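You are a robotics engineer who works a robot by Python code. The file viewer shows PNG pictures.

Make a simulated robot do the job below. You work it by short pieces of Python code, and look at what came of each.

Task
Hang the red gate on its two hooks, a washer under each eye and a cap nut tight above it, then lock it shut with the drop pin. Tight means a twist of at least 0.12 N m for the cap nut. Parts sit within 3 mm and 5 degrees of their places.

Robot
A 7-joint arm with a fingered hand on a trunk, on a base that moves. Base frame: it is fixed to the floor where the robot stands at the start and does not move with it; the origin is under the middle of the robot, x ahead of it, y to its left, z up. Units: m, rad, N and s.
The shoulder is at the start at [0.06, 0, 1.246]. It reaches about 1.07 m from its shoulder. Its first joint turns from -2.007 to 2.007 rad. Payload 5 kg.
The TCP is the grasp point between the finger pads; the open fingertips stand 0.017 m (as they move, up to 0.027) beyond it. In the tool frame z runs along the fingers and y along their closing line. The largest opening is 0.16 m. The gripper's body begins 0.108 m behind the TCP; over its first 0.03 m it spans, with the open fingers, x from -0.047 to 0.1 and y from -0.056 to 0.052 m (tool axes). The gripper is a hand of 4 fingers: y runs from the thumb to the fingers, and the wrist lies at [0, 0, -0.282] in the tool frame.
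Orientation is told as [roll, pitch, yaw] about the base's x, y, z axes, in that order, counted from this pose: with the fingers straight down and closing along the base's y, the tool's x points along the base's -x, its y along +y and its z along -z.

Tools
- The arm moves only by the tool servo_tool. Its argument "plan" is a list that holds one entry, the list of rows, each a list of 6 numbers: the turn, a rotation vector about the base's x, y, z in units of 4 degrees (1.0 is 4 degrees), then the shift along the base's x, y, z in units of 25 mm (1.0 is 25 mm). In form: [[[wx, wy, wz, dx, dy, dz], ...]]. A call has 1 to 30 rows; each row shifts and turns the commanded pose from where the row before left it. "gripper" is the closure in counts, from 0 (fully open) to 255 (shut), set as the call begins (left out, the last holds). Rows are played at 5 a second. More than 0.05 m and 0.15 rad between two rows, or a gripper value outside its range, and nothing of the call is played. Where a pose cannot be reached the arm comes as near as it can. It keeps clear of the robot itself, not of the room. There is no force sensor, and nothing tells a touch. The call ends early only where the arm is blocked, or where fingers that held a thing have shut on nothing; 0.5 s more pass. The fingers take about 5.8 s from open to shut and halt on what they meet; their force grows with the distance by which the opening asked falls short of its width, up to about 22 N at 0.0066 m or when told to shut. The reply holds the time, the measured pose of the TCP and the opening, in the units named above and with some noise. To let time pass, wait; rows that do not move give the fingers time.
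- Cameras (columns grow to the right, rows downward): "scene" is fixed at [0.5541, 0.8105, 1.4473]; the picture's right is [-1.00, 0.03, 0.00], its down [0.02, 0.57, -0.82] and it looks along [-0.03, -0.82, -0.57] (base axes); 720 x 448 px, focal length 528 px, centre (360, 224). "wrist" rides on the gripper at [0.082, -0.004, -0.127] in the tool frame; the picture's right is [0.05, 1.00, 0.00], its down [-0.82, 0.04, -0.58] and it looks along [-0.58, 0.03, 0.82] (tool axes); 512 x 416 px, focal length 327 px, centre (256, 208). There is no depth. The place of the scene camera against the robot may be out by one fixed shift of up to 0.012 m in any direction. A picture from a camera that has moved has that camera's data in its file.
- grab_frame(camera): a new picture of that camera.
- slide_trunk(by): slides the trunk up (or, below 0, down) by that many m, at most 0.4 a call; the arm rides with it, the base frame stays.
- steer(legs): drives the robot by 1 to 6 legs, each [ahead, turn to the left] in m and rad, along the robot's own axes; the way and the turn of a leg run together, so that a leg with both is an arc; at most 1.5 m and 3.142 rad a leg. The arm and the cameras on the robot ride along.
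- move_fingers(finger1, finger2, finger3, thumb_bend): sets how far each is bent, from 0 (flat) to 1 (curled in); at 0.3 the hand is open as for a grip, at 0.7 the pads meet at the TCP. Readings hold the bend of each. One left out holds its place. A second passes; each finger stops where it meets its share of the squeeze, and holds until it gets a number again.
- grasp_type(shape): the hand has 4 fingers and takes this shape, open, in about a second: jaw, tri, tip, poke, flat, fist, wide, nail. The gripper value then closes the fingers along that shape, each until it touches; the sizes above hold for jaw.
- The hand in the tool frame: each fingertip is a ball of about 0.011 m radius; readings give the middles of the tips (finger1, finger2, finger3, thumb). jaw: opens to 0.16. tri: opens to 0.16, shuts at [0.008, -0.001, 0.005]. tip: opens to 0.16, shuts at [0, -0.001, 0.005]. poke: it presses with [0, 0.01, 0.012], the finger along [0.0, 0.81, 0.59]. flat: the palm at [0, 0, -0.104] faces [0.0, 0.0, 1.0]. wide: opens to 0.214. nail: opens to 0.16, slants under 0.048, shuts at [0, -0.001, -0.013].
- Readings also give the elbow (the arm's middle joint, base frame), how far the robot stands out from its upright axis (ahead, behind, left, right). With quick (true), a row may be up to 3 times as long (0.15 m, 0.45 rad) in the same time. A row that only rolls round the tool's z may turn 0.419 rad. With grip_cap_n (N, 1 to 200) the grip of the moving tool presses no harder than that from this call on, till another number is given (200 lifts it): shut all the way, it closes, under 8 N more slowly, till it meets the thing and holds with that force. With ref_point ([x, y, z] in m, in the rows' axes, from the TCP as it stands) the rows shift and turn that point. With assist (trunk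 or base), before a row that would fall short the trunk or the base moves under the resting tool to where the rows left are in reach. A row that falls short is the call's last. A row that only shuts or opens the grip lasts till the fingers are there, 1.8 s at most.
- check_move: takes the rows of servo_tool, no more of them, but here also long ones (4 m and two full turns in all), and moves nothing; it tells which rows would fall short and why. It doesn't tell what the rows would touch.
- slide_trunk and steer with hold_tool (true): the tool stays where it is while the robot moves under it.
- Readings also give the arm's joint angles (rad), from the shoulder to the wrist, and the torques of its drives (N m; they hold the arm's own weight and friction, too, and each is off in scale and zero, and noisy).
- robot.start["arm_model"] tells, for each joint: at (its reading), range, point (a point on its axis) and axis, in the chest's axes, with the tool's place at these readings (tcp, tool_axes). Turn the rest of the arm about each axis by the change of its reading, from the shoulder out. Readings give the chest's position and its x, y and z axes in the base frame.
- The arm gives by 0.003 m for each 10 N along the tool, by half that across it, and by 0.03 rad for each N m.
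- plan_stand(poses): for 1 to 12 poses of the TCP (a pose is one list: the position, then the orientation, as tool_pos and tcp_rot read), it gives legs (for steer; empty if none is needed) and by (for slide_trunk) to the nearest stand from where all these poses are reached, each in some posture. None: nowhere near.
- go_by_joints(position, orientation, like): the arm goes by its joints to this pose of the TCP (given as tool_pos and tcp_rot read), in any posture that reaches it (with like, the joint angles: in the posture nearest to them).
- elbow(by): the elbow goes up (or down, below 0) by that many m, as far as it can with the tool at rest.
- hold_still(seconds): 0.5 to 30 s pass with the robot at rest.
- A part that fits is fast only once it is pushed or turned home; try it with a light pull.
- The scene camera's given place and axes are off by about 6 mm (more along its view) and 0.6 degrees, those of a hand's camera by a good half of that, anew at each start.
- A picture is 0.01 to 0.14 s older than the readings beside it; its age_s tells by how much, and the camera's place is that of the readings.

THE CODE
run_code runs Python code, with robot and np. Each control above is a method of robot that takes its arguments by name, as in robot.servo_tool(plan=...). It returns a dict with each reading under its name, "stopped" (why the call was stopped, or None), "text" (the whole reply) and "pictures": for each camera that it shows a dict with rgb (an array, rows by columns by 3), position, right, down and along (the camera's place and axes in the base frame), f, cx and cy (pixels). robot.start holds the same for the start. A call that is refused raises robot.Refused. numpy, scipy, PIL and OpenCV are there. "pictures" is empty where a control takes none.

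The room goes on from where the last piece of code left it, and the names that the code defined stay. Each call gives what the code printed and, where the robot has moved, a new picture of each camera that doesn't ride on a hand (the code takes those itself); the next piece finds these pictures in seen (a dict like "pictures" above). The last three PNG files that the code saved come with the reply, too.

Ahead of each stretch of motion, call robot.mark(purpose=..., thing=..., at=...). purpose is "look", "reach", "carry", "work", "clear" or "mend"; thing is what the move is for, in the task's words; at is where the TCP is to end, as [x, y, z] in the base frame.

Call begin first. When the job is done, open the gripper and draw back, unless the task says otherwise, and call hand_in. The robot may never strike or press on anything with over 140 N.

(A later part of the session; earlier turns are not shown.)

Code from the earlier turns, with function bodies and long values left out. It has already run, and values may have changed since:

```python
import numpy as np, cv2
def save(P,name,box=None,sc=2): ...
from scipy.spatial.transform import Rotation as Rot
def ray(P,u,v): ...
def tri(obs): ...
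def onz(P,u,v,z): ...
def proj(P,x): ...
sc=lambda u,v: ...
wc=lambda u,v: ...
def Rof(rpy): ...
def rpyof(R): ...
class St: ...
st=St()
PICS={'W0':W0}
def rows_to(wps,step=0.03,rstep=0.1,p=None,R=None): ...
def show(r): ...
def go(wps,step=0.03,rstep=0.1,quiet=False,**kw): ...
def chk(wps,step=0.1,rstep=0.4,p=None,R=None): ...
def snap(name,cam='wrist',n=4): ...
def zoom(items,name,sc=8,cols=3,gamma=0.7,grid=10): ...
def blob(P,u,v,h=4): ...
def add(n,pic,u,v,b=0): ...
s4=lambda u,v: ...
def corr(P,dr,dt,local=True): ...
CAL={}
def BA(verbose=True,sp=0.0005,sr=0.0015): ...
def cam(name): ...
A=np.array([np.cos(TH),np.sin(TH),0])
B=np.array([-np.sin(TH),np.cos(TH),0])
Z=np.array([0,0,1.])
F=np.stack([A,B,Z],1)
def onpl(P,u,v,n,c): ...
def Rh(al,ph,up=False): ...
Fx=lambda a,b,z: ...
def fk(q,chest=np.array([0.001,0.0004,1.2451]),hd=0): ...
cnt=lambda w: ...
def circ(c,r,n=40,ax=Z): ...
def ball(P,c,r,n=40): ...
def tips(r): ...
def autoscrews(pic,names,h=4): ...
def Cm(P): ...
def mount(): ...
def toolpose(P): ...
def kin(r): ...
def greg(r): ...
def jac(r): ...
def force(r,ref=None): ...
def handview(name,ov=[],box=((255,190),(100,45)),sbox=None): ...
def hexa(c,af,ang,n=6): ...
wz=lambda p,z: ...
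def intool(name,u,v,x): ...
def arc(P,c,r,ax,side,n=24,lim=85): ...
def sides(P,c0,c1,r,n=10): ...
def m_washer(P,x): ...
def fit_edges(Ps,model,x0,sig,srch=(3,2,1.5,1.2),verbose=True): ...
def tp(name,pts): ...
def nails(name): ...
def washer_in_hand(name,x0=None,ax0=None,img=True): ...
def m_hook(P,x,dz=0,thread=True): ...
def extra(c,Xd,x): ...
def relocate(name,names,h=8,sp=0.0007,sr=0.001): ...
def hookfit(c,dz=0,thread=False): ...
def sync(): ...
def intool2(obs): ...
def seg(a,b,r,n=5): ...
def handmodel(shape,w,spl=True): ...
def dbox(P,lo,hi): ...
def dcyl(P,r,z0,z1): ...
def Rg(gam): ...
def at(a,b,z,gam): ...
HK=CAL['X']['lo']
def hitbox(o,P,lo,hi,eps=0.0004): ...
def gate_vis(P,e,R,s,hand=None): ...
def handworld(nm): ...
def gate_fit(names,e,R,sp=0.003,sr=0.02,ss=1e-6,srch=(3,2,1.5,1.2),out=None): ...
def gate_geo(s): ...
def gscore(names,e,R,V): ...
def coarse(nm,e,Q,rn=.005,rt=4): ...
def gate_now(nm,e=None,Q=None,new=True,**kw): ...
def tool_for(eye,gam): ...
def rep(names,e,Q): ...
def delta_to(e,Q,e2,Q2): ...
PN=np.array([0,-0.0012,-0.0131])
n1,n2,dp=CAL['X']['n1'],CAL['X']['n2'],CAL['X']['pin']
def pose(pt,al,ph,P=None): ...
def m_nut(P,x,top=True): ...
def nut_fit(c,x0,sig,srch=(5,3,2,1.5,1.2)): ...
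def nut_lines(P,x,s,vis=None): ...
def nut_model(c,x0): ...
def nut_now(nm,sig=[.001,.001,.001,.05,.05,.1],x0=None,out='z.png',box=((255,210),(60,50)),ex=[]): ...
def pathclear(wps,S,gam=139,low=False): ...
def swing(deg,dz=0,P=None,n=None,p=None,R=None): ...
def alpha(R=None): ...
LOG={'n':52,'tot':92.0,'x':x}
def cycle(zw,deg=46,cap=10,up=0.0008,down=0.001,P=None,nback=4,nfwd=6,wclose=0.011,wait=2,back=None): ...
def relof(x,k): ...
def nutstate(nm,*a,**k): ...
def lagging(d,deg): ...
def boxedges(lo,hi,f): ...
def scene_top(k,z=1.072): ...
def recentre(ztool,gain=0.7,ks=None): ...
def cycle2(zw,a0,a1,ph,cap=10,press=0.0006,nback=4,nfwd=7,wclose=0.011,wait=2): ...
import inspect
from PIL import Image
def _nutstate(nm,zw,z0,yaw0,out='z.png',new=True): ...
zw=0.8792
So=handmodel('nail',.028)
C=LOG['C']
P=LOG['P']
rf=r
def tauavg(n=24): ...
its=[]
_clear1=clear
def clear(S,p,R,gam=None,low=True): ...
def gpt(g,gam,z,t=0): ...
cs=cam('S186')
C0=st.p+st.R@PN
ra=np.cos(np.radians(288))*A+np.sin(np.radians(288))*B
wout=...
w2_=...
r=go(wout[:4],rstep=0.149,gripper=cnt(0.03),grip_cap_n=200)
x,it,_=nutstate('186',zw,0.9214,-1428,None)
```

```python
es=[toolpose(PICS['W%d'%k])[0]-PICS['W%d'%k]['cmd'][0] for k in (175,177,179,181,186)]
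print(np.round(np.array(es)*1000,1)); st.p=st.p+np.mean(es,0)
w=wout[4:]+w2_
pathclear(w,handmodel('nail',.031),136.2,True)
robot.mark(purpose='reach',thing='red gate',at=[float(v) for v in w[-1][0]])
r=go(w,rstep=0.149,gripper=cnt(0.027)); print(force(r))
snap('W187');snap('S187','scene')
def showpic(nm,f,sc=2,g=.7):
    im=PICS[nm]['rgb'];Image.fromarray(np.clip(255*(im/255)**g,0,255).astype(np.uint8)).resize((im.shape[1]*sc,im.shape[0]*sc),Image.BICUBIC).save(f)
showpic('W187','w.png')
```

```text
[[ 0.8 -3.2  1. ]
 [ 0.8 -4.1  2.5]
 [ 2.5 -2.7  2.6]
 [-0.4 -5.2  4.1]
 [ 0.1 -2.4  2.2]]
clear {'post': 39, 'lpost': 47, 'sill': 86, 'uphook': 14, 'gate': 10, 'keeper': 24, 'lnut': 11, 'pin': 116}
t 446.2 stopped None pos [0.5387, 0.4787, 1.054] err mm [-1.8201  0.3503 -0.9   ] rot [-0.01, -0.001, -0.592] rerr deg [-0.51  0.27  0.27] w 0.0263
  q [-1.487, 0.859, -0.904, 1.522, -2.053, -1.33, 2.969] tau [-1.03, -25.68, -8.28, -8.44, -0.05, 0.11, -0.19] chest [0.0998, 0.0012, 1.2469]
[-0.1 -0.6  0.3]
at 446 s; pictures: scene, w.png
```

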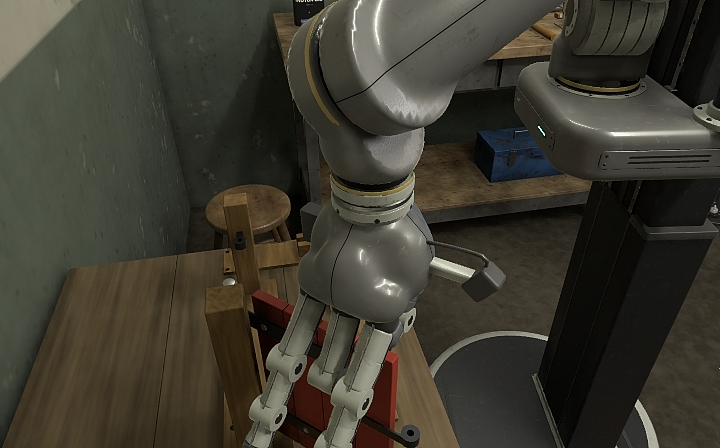

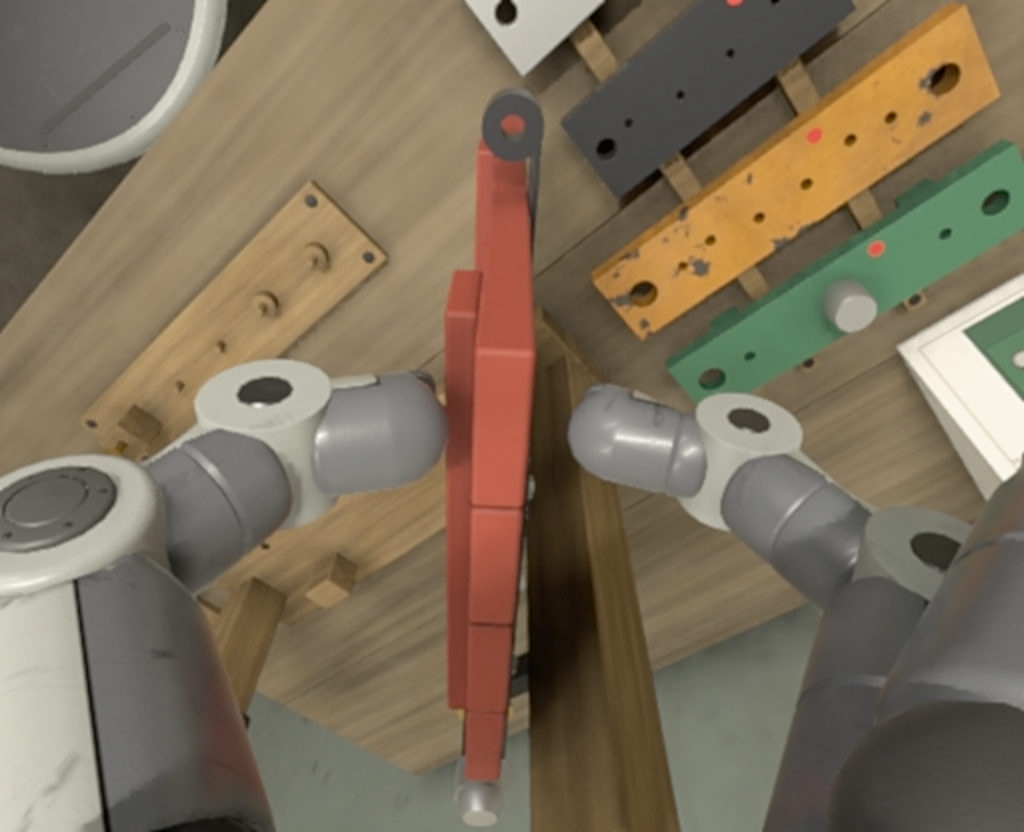

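```python
gs=[137.5,140,144,150]+list(np.arange(157,250,7.5))+[253.5,259,263,265.5]
w=[(st.p,)]+[pose(gpt(.18,g,1.069),g,0) for g in gs]
pathclear(w,handmodel('nail',.018),None,True); print(chk(w)['text'][:40],len(w))
robot.mark(purpose='work',thing='red gate',at=[float(v) for v in pose(gpt(.18,270,1.069),270,0)[0]])
r=go(w,rstep=0.149,gripper=cnt(0.016)); print(force(r))
snap('W188');snap('S188','scene')
showpic('W188','w.png')
```

```text
clear {'post': 78, 'lpost': 75, 'sill': 228, 'uphook': 131, 'keeper': 101, 'lnut': 207, 'pin': 178}
every row is in reach
fingertips at the last pose, as now bent (base frame): [[0.581, 0.156, 1.07], [0.678, 0.195, 1.068], [0.575, 0.216, 1.07], [0.728, 0.2, 1.07]]
every row is in reach
fingertips at the  22
t 451.7 stopped None pos [0.702, 0.1965, 1.0566] err mm [-1.5848 -0.3223  0.7   ] rot [-0.001, -0.002, 1.658] rerr deg [ 0.12 -0.05 -0.12] w 0.0152
  q [-0.819, 0.667, -0.644, 1.667, -2.365, -1.133, 0.227] tau [-1.32, -24.13, -5.31, -8.69, 0.04, -0.11, -0.14] chest [0.0999, 0.0011, 1.2469]
[ 0.6 -0.5  0.3]
at 452 s; pictures: scene, w.png
```

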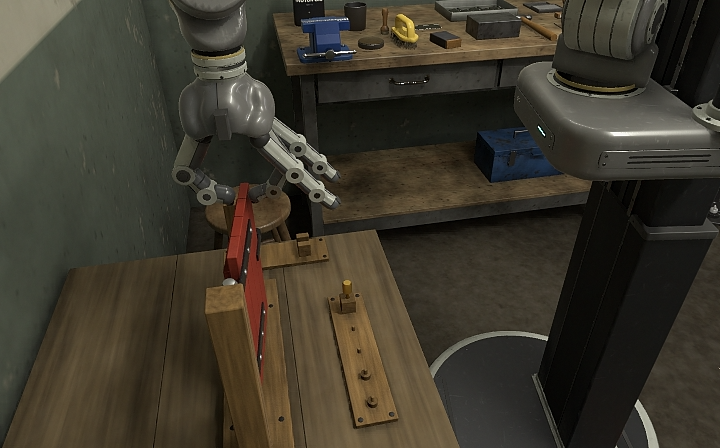

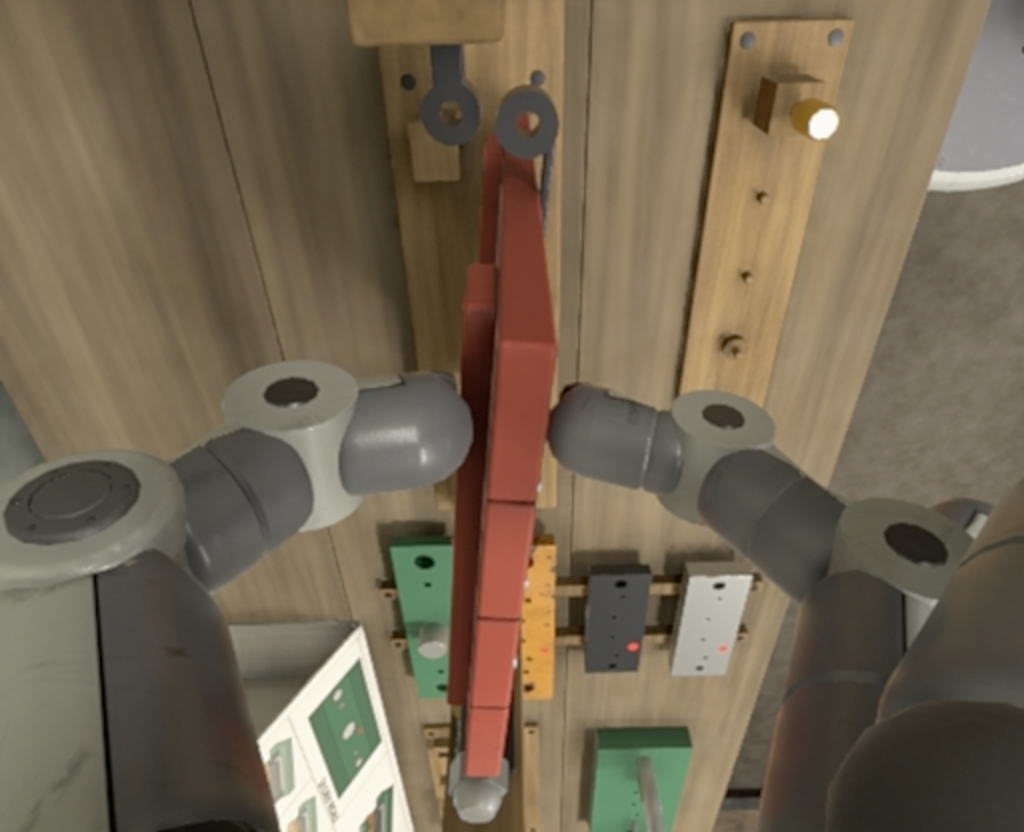

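```python
c=cam('W188')
def ringfit(c,x0,r0=0.0105,r1=0.0038):
    m=lambda P,x:[circ(np.r_[x[:2],x0[2]],x[2],40),arc(P,np.r_[x[:2],x0[2]],x[3],Z,'near',14,80)]
    m2=lambda P,x:[arc(P,np.r_[x[:2],x0[2]],x[2],Z,'far',24,95),arc(P,np.r_[x[:2],x0[2]],x[3],Z,'near',14,60)]
    x=fit_edges(c,m2,np.r_[x0[:2],r0,r1],[.003,.003,.001,.001],srch=(3,2,1.5,1.2)); return x,m(c,x)
k0=onz(c,225,57.5,0.9615);l0=onz(c,263.5,62.5,0.977)
print(k0,l0)
k,mk=ringfit(c,k0);l,ml=ringfit(c,l0)
for nm,v in(('keeper',k),('latch',l)):
    d=(np.r_[v[:2],0]-wz(HK,0))@F; print(nm,v,np.hypot(*d[:2]),np.degrees(np.arctan2(d[1],d[0]))%360)
zoom([(c,(240,60),(50,40),mk+ml),(c,(240,60),(50,40)),(c,(400,55),(50,40),[circ(dp,.007),circ(wz(dp,.842),.007)])],'z.png',6,3,0.7)
```

```text
[0.7276 0.1552 0.9615] [0.7038 0.1517 0.977 ]
fit [0.7274 0.1549 0.0095 0.0036] med res px 0.2 used 1.0
fit [0.7036 0.152  0.0094 0.0039] med res px 0.12 used 0.95
keeper [0.7274 0.1549 0.0095 0.0036] 0.2246997224409294 270.29078158470224
latch [0.7036 0.152  0.0094 0.0039] 0.22472675528078198 264.19153993104896
at 452 s; pictures: z.png
```

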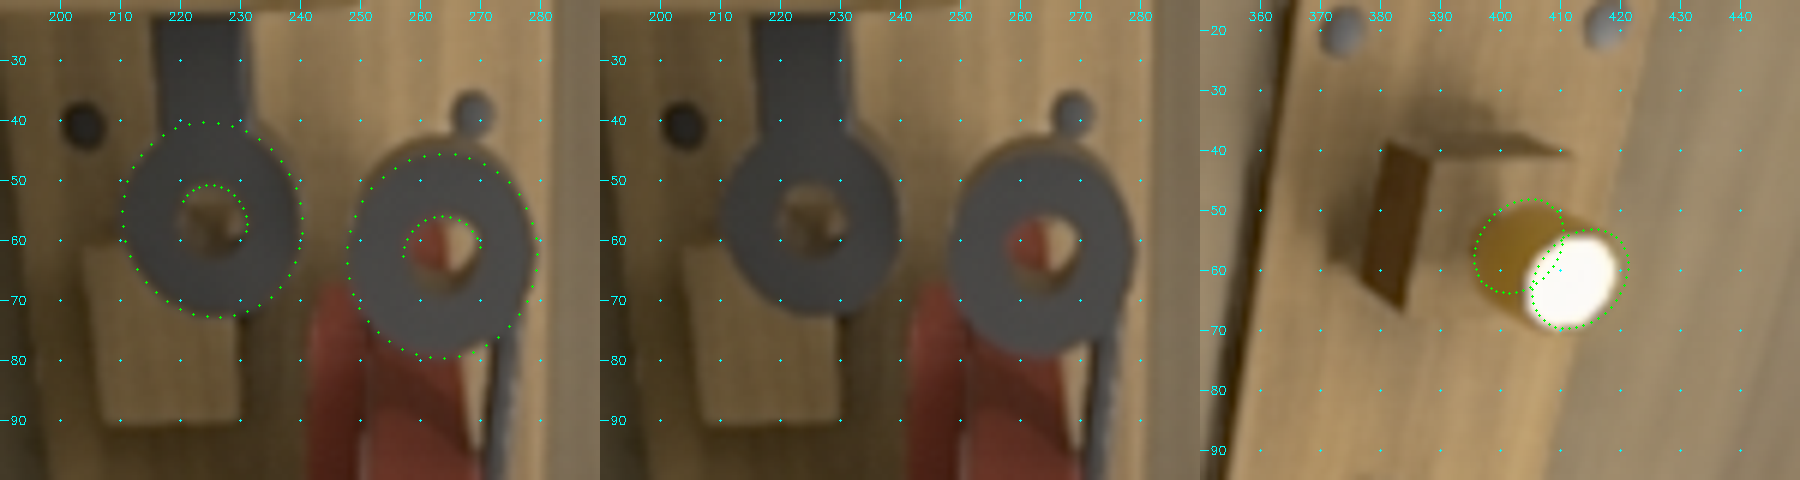

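```python
for z in(0.85,0.856,0.862): print(z,(onz(c,230,90.5,z)-wz(HK,0))@F,(onz(c,207.5,91,z)-wz(HK,0))@F)
KP=np.r_[k[:2],0.9615]; rf=st.last
# landmarks for relative location
for nm,(u,v) in {'sA':(204,41),'sB':(268.8,38.5)}.items(): CAL['X'][nm]=onz(c,u,v,0.826)
r=go([pose(gpt(.18,g,1.069),g,0) for g in (267.3,269,270.2,270.9,271.3)]); print(force(r,rf))
snap('W189');snap('S189','scene'); c=cam('W189')
l,ml=ringfit(c,wz(KP,0.977)-0.001*A)
d=(np.r_[l[:2],0]-wz(HK,0))@F; print(l,np.hypot(*d[:2]),np.degrees(np.arctan2(d[1],d[0]))%360)
zoom([(c,(262,50),(45,45),ml+[circ(KP,.0095),circ(KP,.0036,16),CAL['X']['sA'],CAL['X']['sB']]),(c,(262,50),(45,45))],'z.png',8,2,0.7)
```

```text
0.85 [ 0.0091 -0.1731  0.85  ] [ 0.0317 -0.1733  0.85  ]
0.856 [ 0.0086 -0.1748  0.856 ] [ 0.0308 -0.1749  0.856 ]
0.862 [ 0.0081 -0.1764  0.862 ] [ 0.0299 -0.1766  0.862 ]
t 453.0 stopped None pos [0.7199, 0.1996, 1.0561] err mm [-1.7374  0.3593  0.2   ] rot [-0.007, 0.003, 1.764] rerr deg [-0.09 -0.43  0.16] w 0.0152
  q [-0.782, 0.698, -0.618, 1.6, -2.367, -1.157, 0.141] tau [-0.43, -24.98, -4.94, -9.11, -0.03, -0.15, -0.2] chest [0.0998, 0.0013, 1.2469]
[-0.2  0.5  0.1]
fit [0.7251 0.1549 0.0095 0.0036] med res px 0.12 used 0.84
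[0.7251 0.1549 0.0095 0.0036] 0.22427564525126392 269.7123978960566
at 453 s; pictures: scene, z.png
```

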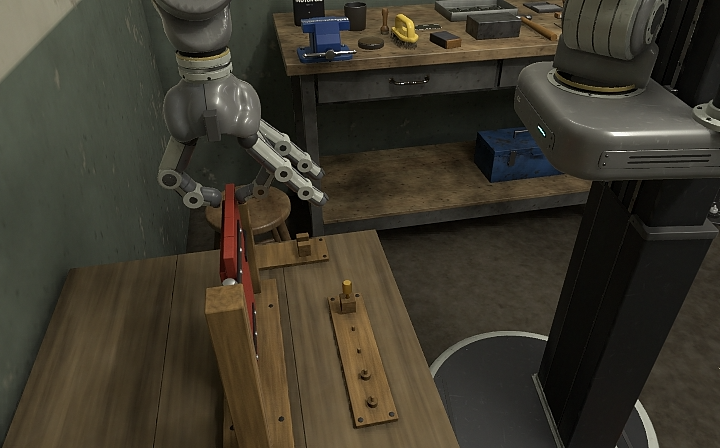

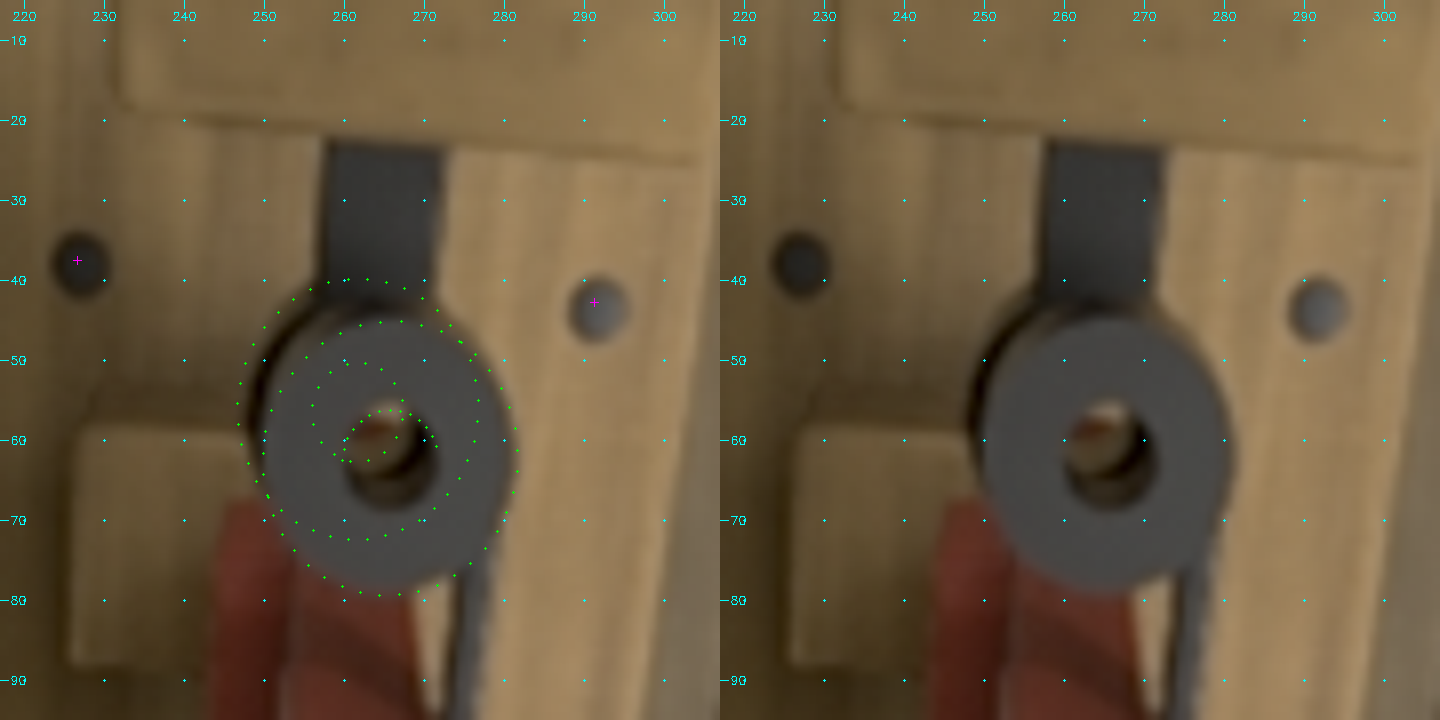

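```python
r=go([pose(gpt(.18,g,1.069),g,0) for g in (271.5,271.7)]); print(force(r,rf))
snap('W190'); c=cam('W190')
def latchstate(nm,out='z.png'):
    c=cam(nm)
    l,ml=ringfit(c,wz(KP,0.977)-0.001*A,.0095,.0036)
    ma=lambda P,x:[KP+x[0]*A+s*x[1]*A-np.linspace(.011,.019,10)[:,None]*B for s in(1,-1)]
    e=fit_edges(c,ma,[-.0005,.0043],[.002,.001],srch=(3,2,1.5,1.2))
    print('latch',l,'keeper arm',e,'latch-keeper (a,b) mm',((np.r_[l[:2],0]-wz(KP,0)-e[0]*A)@F*1000).round(2))
    uv=proj(c,wz(KP,.977))
    zoom([(c,uv,(45,45),ml+ma(c,e)),(c,uv,(45,45))],out,8,2,0.7); return l,e
l,e=latchstate('W190')
```

```text
t 453.6 stopped None pos [0.7216, 0.1996, 1.055] err mm [-1.2721  0.1254 -0.9   ] rot [-0.007, 0.001, 1.771] rerr deg [ 0.02 -0.4   0.16] w 0.0152
  q [-0.778, 0.702, -0.616, 1.595, -2.367, -1.159, 0.134] tau [0.05, -24.82, -5.13, -9.49, -0.2, -0.19, -0.2] chest [0.0998, 0.0012, 1.2469]
[-0.4  1.1  0.1]
fit [0.7267 0.1555 0.0094 0.0037] med res px 0.21 used 0.95
fit [-0.0008  0.0049] med res px 0.1 used 1.0
latch [0.7267 0.1555 0.0094 0.0037] keeper arm [-0.0008  0.0049] latch-keeper (a,b) mm [0.19 0.75 0.  ]
at 454 s; pictures: scene, z.png
```

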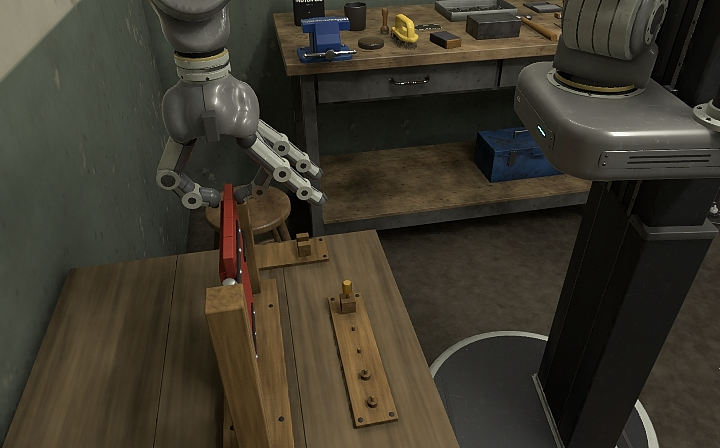

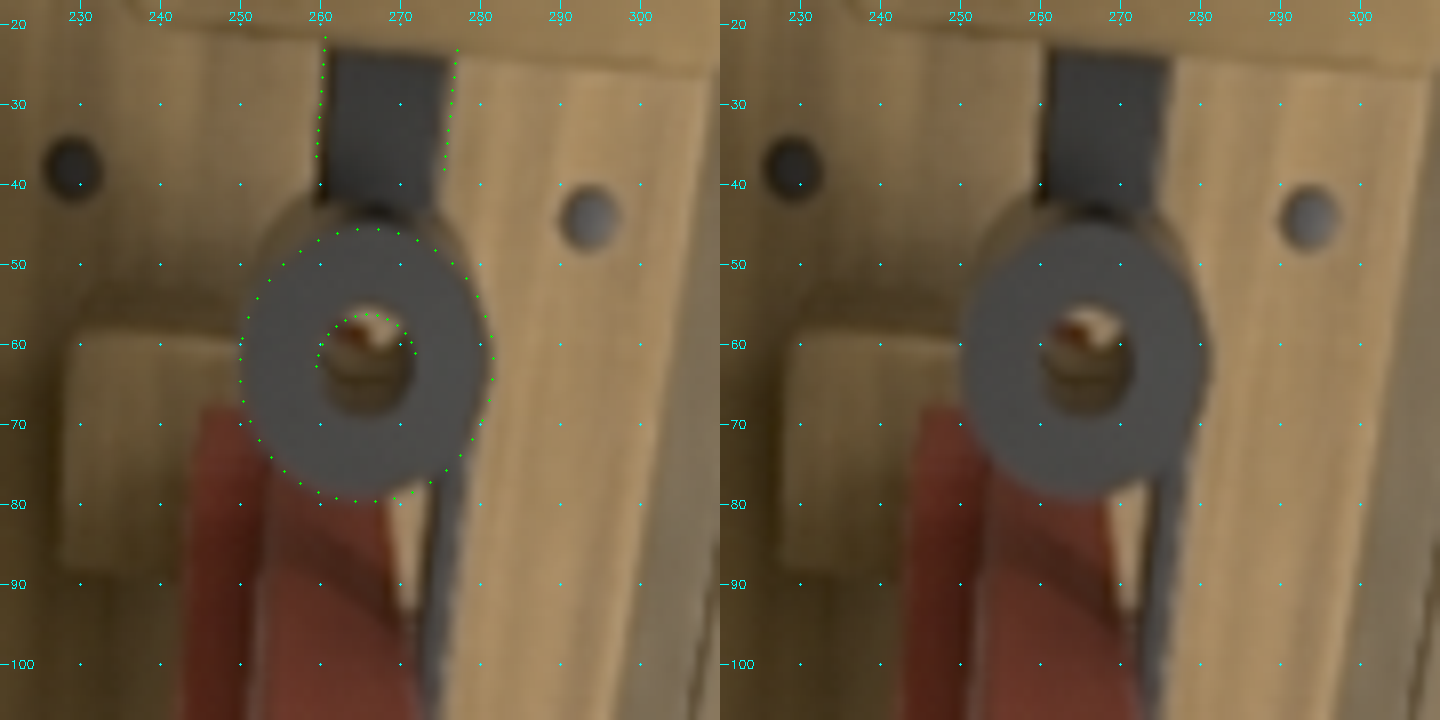

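```python
robot.mark(purpose='clear',thing='red gate',at=[float(v) for v in pose(gpt(.186,270,1.095),270,0)[0]])
r=go([(st.p-0.001*A,),pose(gpt(.186,269.8,1.095),270,0)+(0.014,)],gripper=cnt(0.026))
snap('W191');l,e=latchstate('W191')
LE=np.r_[l[:2],0.977]
# drop pin from the views so far
Ps=[cam(n) for n in('W188','W189','W190','W191')]+[cam('S189')]
zoom([(P,proj(P,dp-0.012*Z),(22,22),[circ(dp,.007,20),circ(wz(dp,.842),.007,20)]) for P in Ps],'z2.png',7,5,0.7)
```

```text
t 454.5 stopped None pos [0.716, 0.1933, 1.082] err mm [-1.9754  0.7832  0.1   ] rot [-0.008, 0.001, 1.741] rerr deg [ 0.02 -0.46  0.14] w 0.0242
  q [-0.794, 0.651, -0.642, 1.609, -2.375, -1.199, 0.182] tau [0.14, -23.58, -5.02, -9.77, -0.04, -0.23, -0.09] chest [0.0997, 0.0011, 1.2469]
fit [0.7235 0.1541 0.0095 0.0036] med res px 0.08 used 0.92
fit [-0.0009  0.0047] med res px 0.18 used 0.95
latch [0.7235 0.1541 0.0095 0.0036] keeper arm [-0.0009  0.0047] latch-keeper (a,b) mm [-3.05 -0.09  0.  ]
at 455 s; pictures: scene, z.png, z2.png
```

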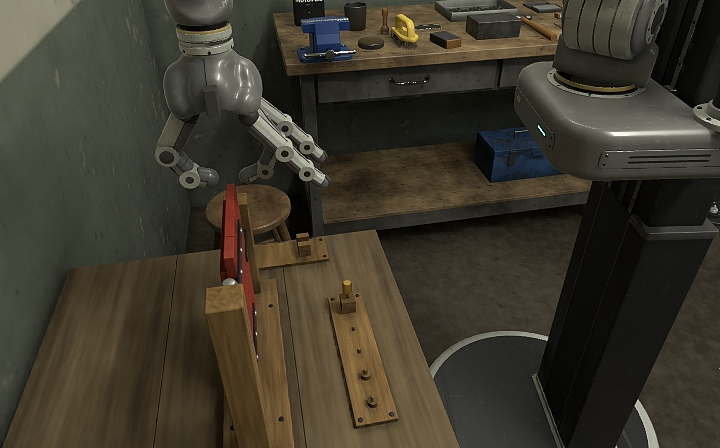

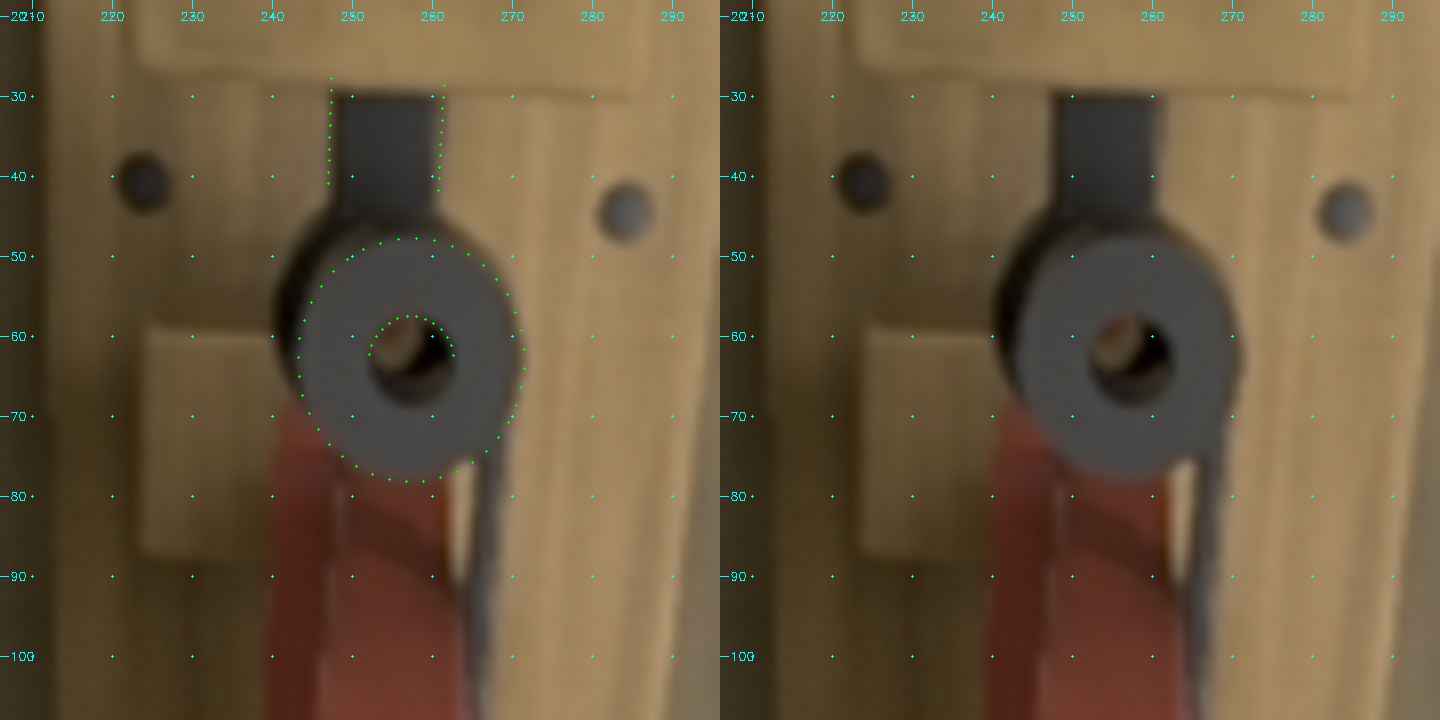

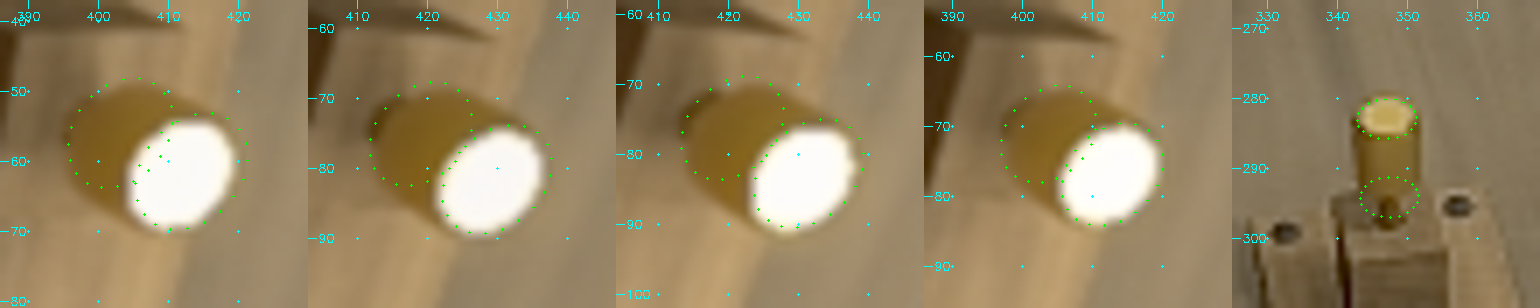

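```python
import time
time.sleep(2.0)
snap('W192');l,e=latchstate('W192')
print(PICS['W191']['rs'][0]['text'][:200]);print(PICS['W192']['rs'][0]['text'][:200])
showpic('W192','w.png')
```

```text
fit [0.7235 0.1541 0.0095 0.0036] med res px 0.06 used 0.89
fit [-0.0009  0.0047] med res px 0.2 used 0.95
latch [0.7235 0.1541 0.0095 0.0036] keeper arm [-0.0009  0.0047] latch-keeper (a,b) mm [-3.03 -0.11  0.  ]
taken
taken
at 455 s; pictures: z.png, w.png
```

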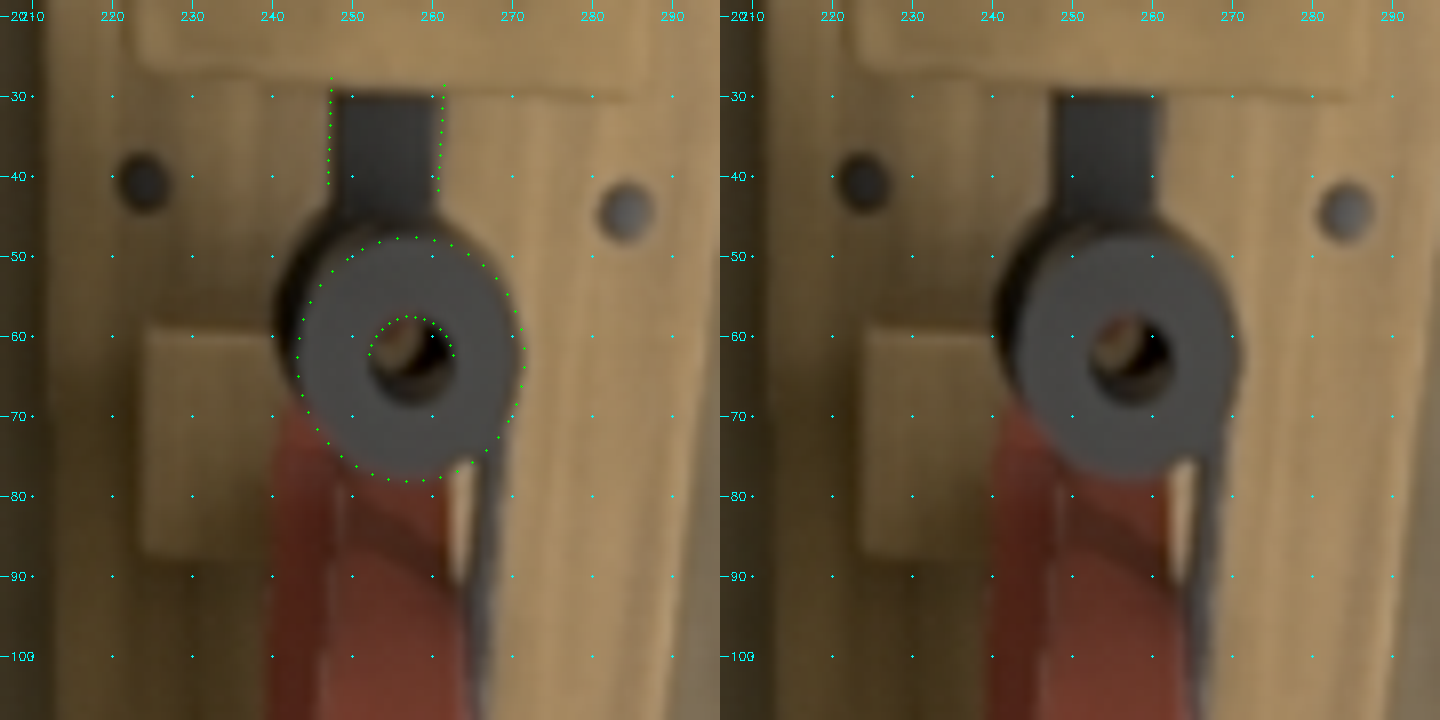

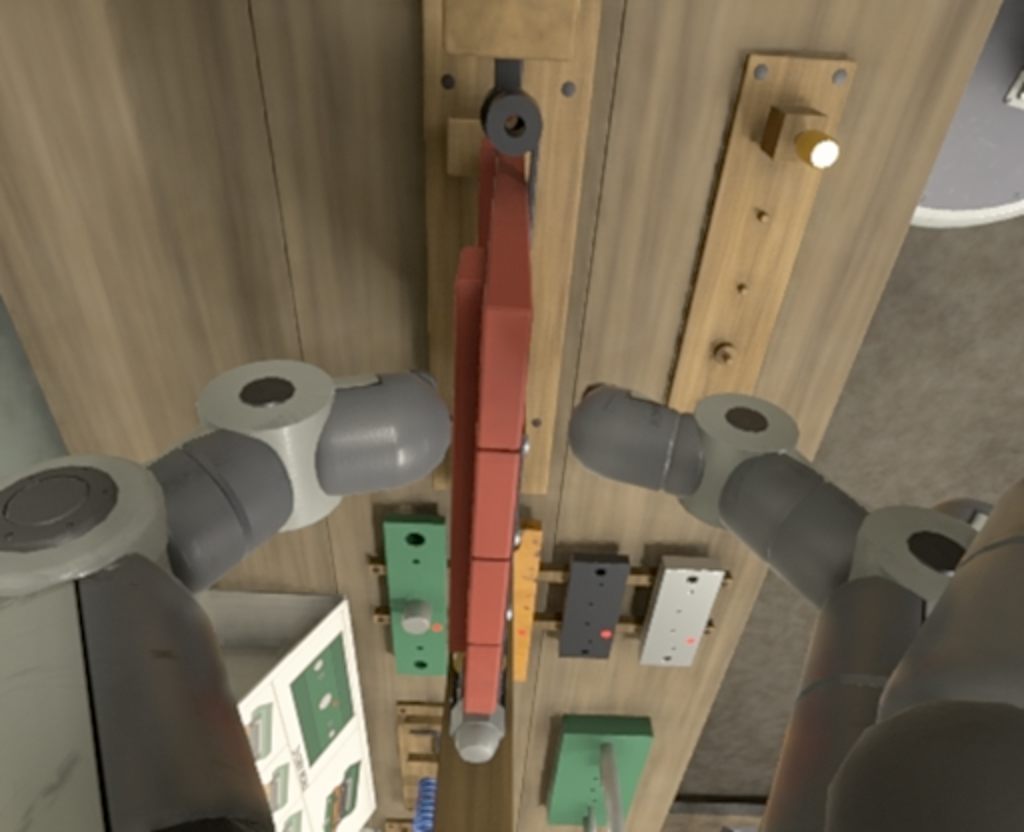

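```python
LE=np.r_[l[:2],0.977]
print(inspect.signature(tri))
tops=[onz(cam(n),*blob(cam(n),*uv,11),0.867) if 0 else onz(cam(n),*uv,0.867) for n,uv in(('W188',(411.5,62)),('W189',(429,82.5)),('W190',(430.6,83.8)),('W191',(412.7,77)),('S189',(347,282.5)))]
print(np.array(tops))
dq=np.mean(tops[:4],0)
Sg=handmodel('nail',.014)
print(clear(Sg,*pose(wz(KP,0.994),270,0),270,True),clear(handmodel('nail',.03),*pose(wz(KP,0.994),270,0),270,True))
w=[pose(Fx(0.70,0.062,1.097),270,0),pose(Fx(0.63,0.058,1.05),270,0),pose(wz(dq,0.96)+0.008*A,270,0),pose(wz(dq,0.888)+0.0015*A,270,0)]
pathclear(w,So,269.5,True)
robot.mark(purpose='reach',thing='drop pin',at=[float(v) for v in pose(wz(dq,0.860),270,0)[0]])
r=go(w,step=0.035)
snap('W193');snap('S193','scene');c=cam('W193');cs=cam('S193')
ov=[circ(dq,.007,20),circ(wz(dq,.843),.007,20)]
zoom([(c,(255,180),(55,55),ov),(c,(255,180),(55,55)),(cs,proj(cs,dq),(40,55),ov)],'z.png',5,3,0.7)
```

```text
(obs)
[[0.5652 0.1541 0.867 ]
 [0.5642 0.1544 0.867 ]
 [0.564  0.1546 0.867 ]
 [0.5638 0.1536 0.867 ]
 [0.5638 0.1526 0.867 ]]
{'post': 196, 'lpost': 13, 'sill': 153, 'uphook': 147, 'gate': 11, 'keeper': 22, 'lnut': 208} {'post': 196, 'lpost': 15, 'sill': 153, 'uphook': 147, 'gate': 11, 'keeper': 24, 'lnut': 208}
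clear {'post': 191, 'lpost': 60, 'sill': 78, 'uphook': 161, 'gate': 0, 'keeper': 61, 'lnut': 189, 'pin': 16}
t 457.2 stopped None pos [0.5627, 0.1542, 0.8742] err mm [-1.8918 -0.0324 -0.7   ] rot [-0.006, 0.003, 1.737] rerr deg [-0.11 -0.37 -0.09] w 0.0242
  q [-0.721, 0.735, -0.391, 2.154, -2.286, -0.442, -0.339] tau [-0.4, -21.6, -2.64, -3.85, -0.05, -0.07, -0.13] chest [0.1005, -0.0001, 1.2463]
at 457 s; pictures: scene, z.png
```

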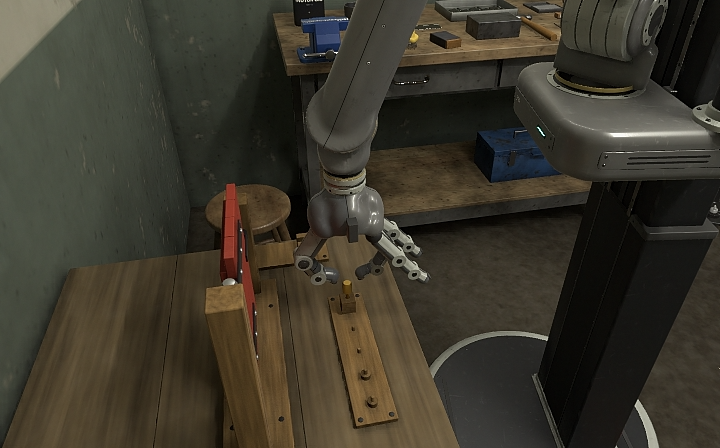

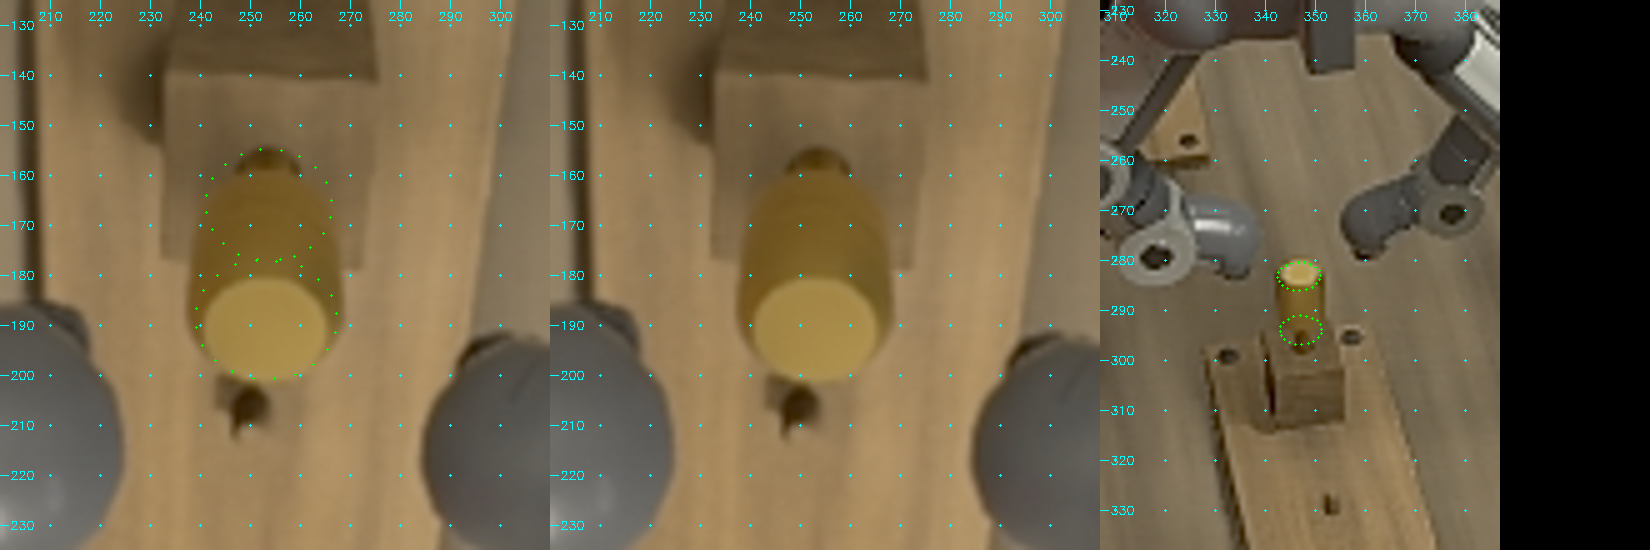

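```python
obs=[(cam(n),uv) for n,uv in(('W188',(411.5,62)),('W189',(429,82.5)),('W190',(430.6,83.8)),('W191',(412.7,77)),('S189',(347,282.5)),('W193',(253,191)))]
try: print(tri(obs))
except Exception as ex_: print(ex_)
def pin_model(G):
    def m(P,x):
        g=G if len(x)==5 else x[5:]
        ax=Rot.from_rotvec([x[3],x[4],0]).apply(Z);t=x[:3]
        s=sides(P,t-ax*.005,t-ax*(g[2]-.001),g[1],8)
        return [circ(t,g[0],28,ax),arc(P,t-ax*g[2],g[1],ax,'near',16,75)]+list(s if isinstance(s,list) else [s])
    return m
x=fit_edges([c,cs],pin_model(None),np.r_[dq,0,0,.006,.008,.018],[.001,.001,.001,.01,.01,.001,.001,.003],srch=(3,2,1.5,1.2))
zoom([(c,(255,180),(55,55),pin_model(None)(c,x)),(cs,proj(cs,dq),(30,55),pin_model(None)(cs,x)),(cam('S189'),proj(cs,dq),(30,55))],'z.png',7,3,0.7)
p,R=toolpose(PICS['W193']); print('top-pinch',(x[:3]-(p+R@PN))*1000)
```

```text
not enough values to unpack (expected 3, got 2)
fit [ 0.5643  0.1546  0.8685 -0.0016 -0.0046  0.0061  0.0079  0.019 ] med res px 0.2 used 0.98
top-pinch [ -0.3182   0.6831 -19.7949]
at 457 s; pictures: none, as the robot has not moved
```

View /workdir/runs/start0/z.png

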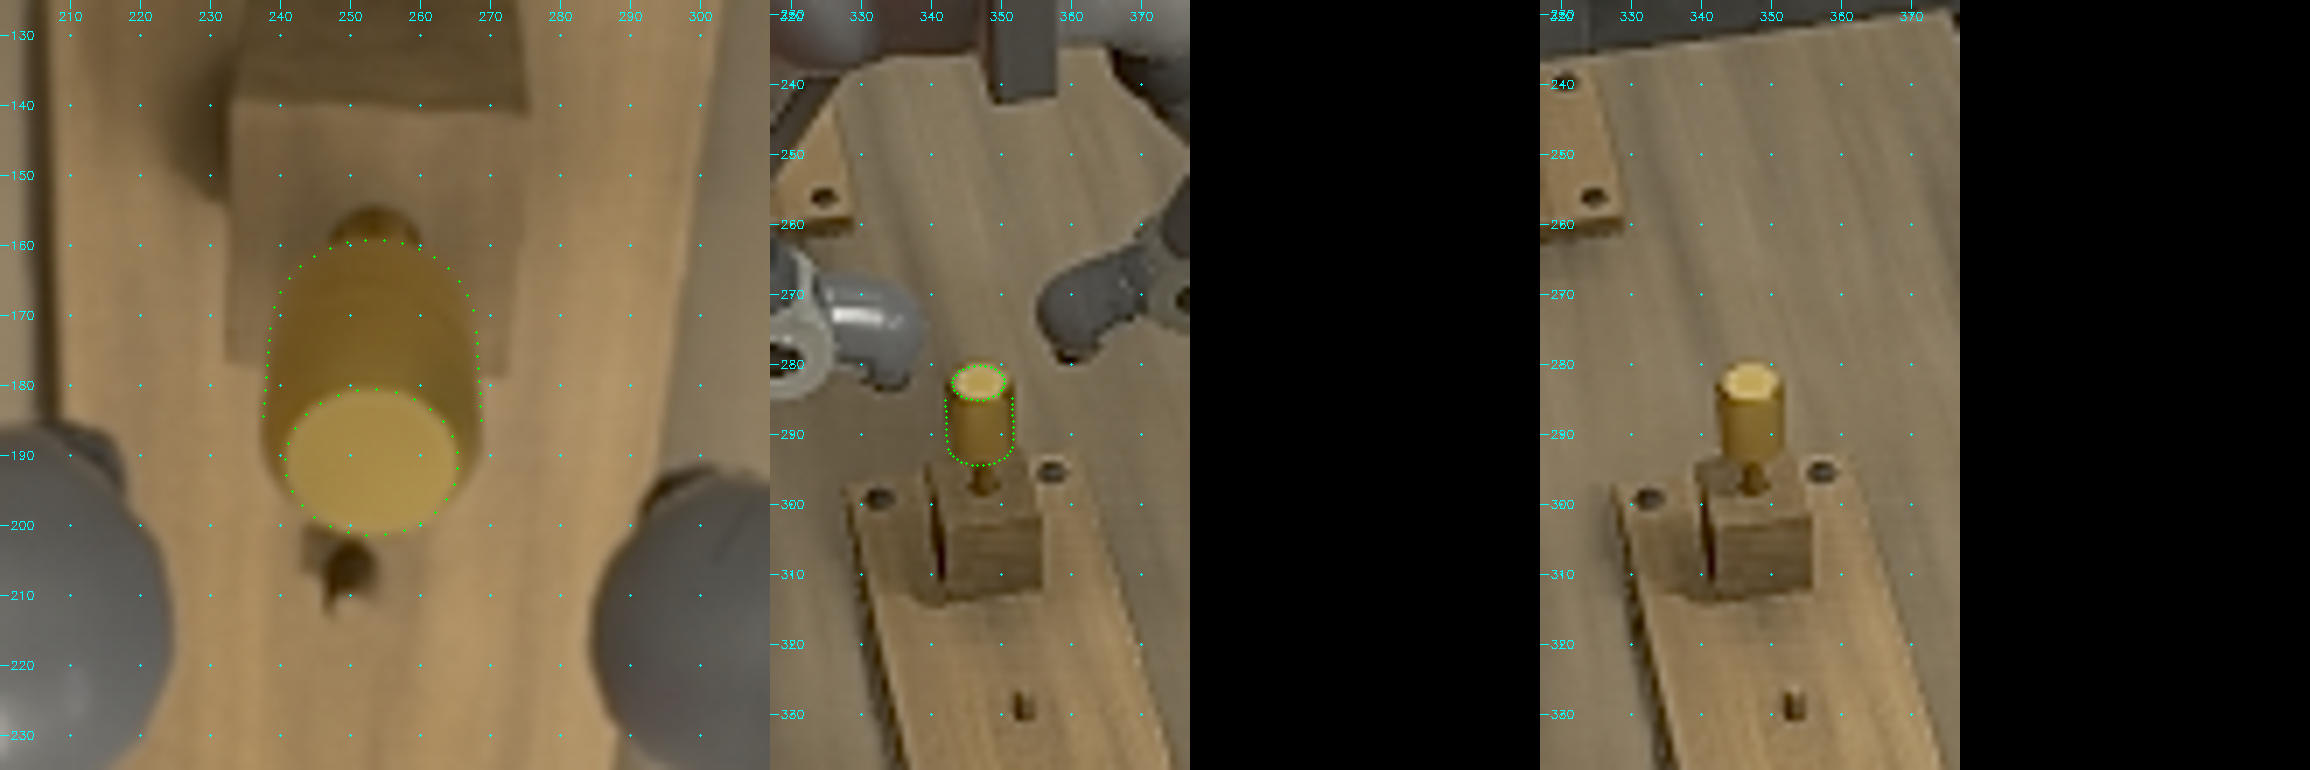

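```python
PG=x[5:].copy(); PT=x[:3].copy()
dlt=(x[:3]-(p+R@PN))-0.0055*Z
r=go([(st.p+dlt*[1,1,.6],None,0.02),(st.p+dlt,None,0.006)])
def pin_now(nm,x0,sig=[.001,.001,.001,.02,.02],out='z.png',scene=False,ex=[]):
    snap('W'+nm);snap('S'+nm,'scene',8);c=cam('W'+nm);cs=cam('S'+nm);p,R=toolpose(PICS['W'+nm])
    x=fit_edges([c,cs] if scene else c,pin_model(PG),x0,sig,srch=(3,2,1.5,1.2))
    print('top',x[:3],'tilt',np.degrees(x[3:]),'in tool',R.T@(x[:3]-p)*1000)
    zoom([(c,(255,190),(55,55),pin_model(PG)(c,x)+ex),(c,(255,190),(55,55)),(cs,proj(cs,x[:3]-.02*Z),(40,55),pin_model(PG)(cs,x)+ex)],out,5,3,0.7)
    return x
x=pin_now('194',np.r_[PT,0,0],scene=True)
```

```text
t 458.3 stopped None pos [0.5624, 0.1545, 0.8505] err mm [-1.8736 -0.4155  0.8949] rot [-0.005, 0.002, 1.74] rerr deg [-0.06 -0.3   0.08] w 0.0242
  q [-0.677, 0.789, -0.339, 2.136, -2.257, -0.386, -0.394] tau [-0.25, -22.34, -2.41, -3.69, -0.15, 0.01, -0.21] chest [0.1005, -0.0001, 1.2463]
fit [ 0.5653  0.1538  0.8678 -0.0051  0.0019] med res px 0.41 used 0.94
top [0.5653 0.1538 0.8678] tilt [-0.2912  0.1096] in tool [  0.1103  -1.134  -18.2075]
at 458 s; pictures: scene, z.png
```

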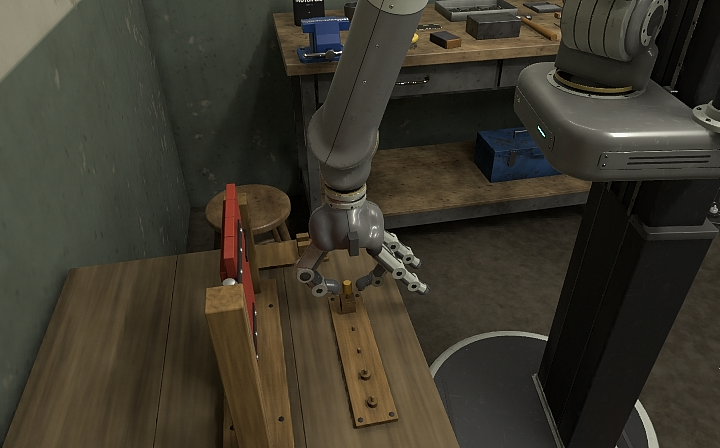

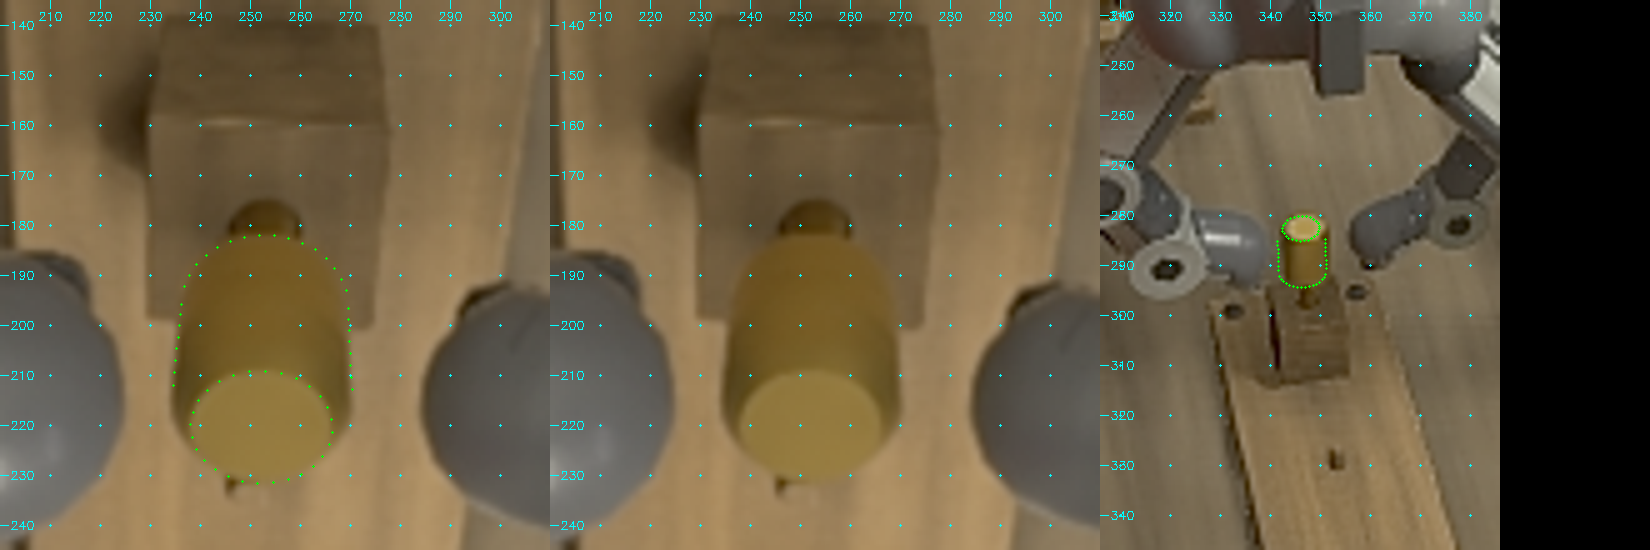

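```python
p0=st.p-0.001*Z
robot.mark(purpose='carry',thing='drop pin',at=[float(v) for v in pose(wz(KP,0.991),270,0)[0]])
r=go([(p0,)]*6+[(p0+0.006*Z,None,0.003)],gripper=cnt(0.008),grip_cap_n=8); print(force(r),r['fingertips'])
x=pin_now('195',np.r_[x[:3]+0.006*Z,0,0],scene=True)
```

```text
t 460.3 stopped None pos [0.5633, 0.1558, 0.8544] err mm [-0.9736  0.8845 -0.2051] rot [-0.005, 0.002, 1.74] rerr deg [-0.06 -0.3   0.08] w 0.0121
  q [-0.688, 0.778, -0.349, 2.14, -2.26, -0.396, -0.386] tau [-1.27, -21.72, -3.73, -4.37, -0.13, -0.17, -0.1] chest [0.1007, 0.0, 1.2463]
[ 0.1 -0.4  1.2] [[0.0303, 0.0998, 0.0027], [-0.0003, 0.0152, -0.0121], [-0.0298, 0.0999, 0.0028], [0.0005, -0.0193, -0.0151]]
fit [ 0.5644  0.154   0.8747 -0.0016 -0.0161] med res px 0.21 used 0.85
top [0.5644 0.154  0.8747] tilt [-0.0896 -0.9224] in tool [  0.4236  -0.732  -20.2108]
at 460 s; pictures: scene, z.png
```

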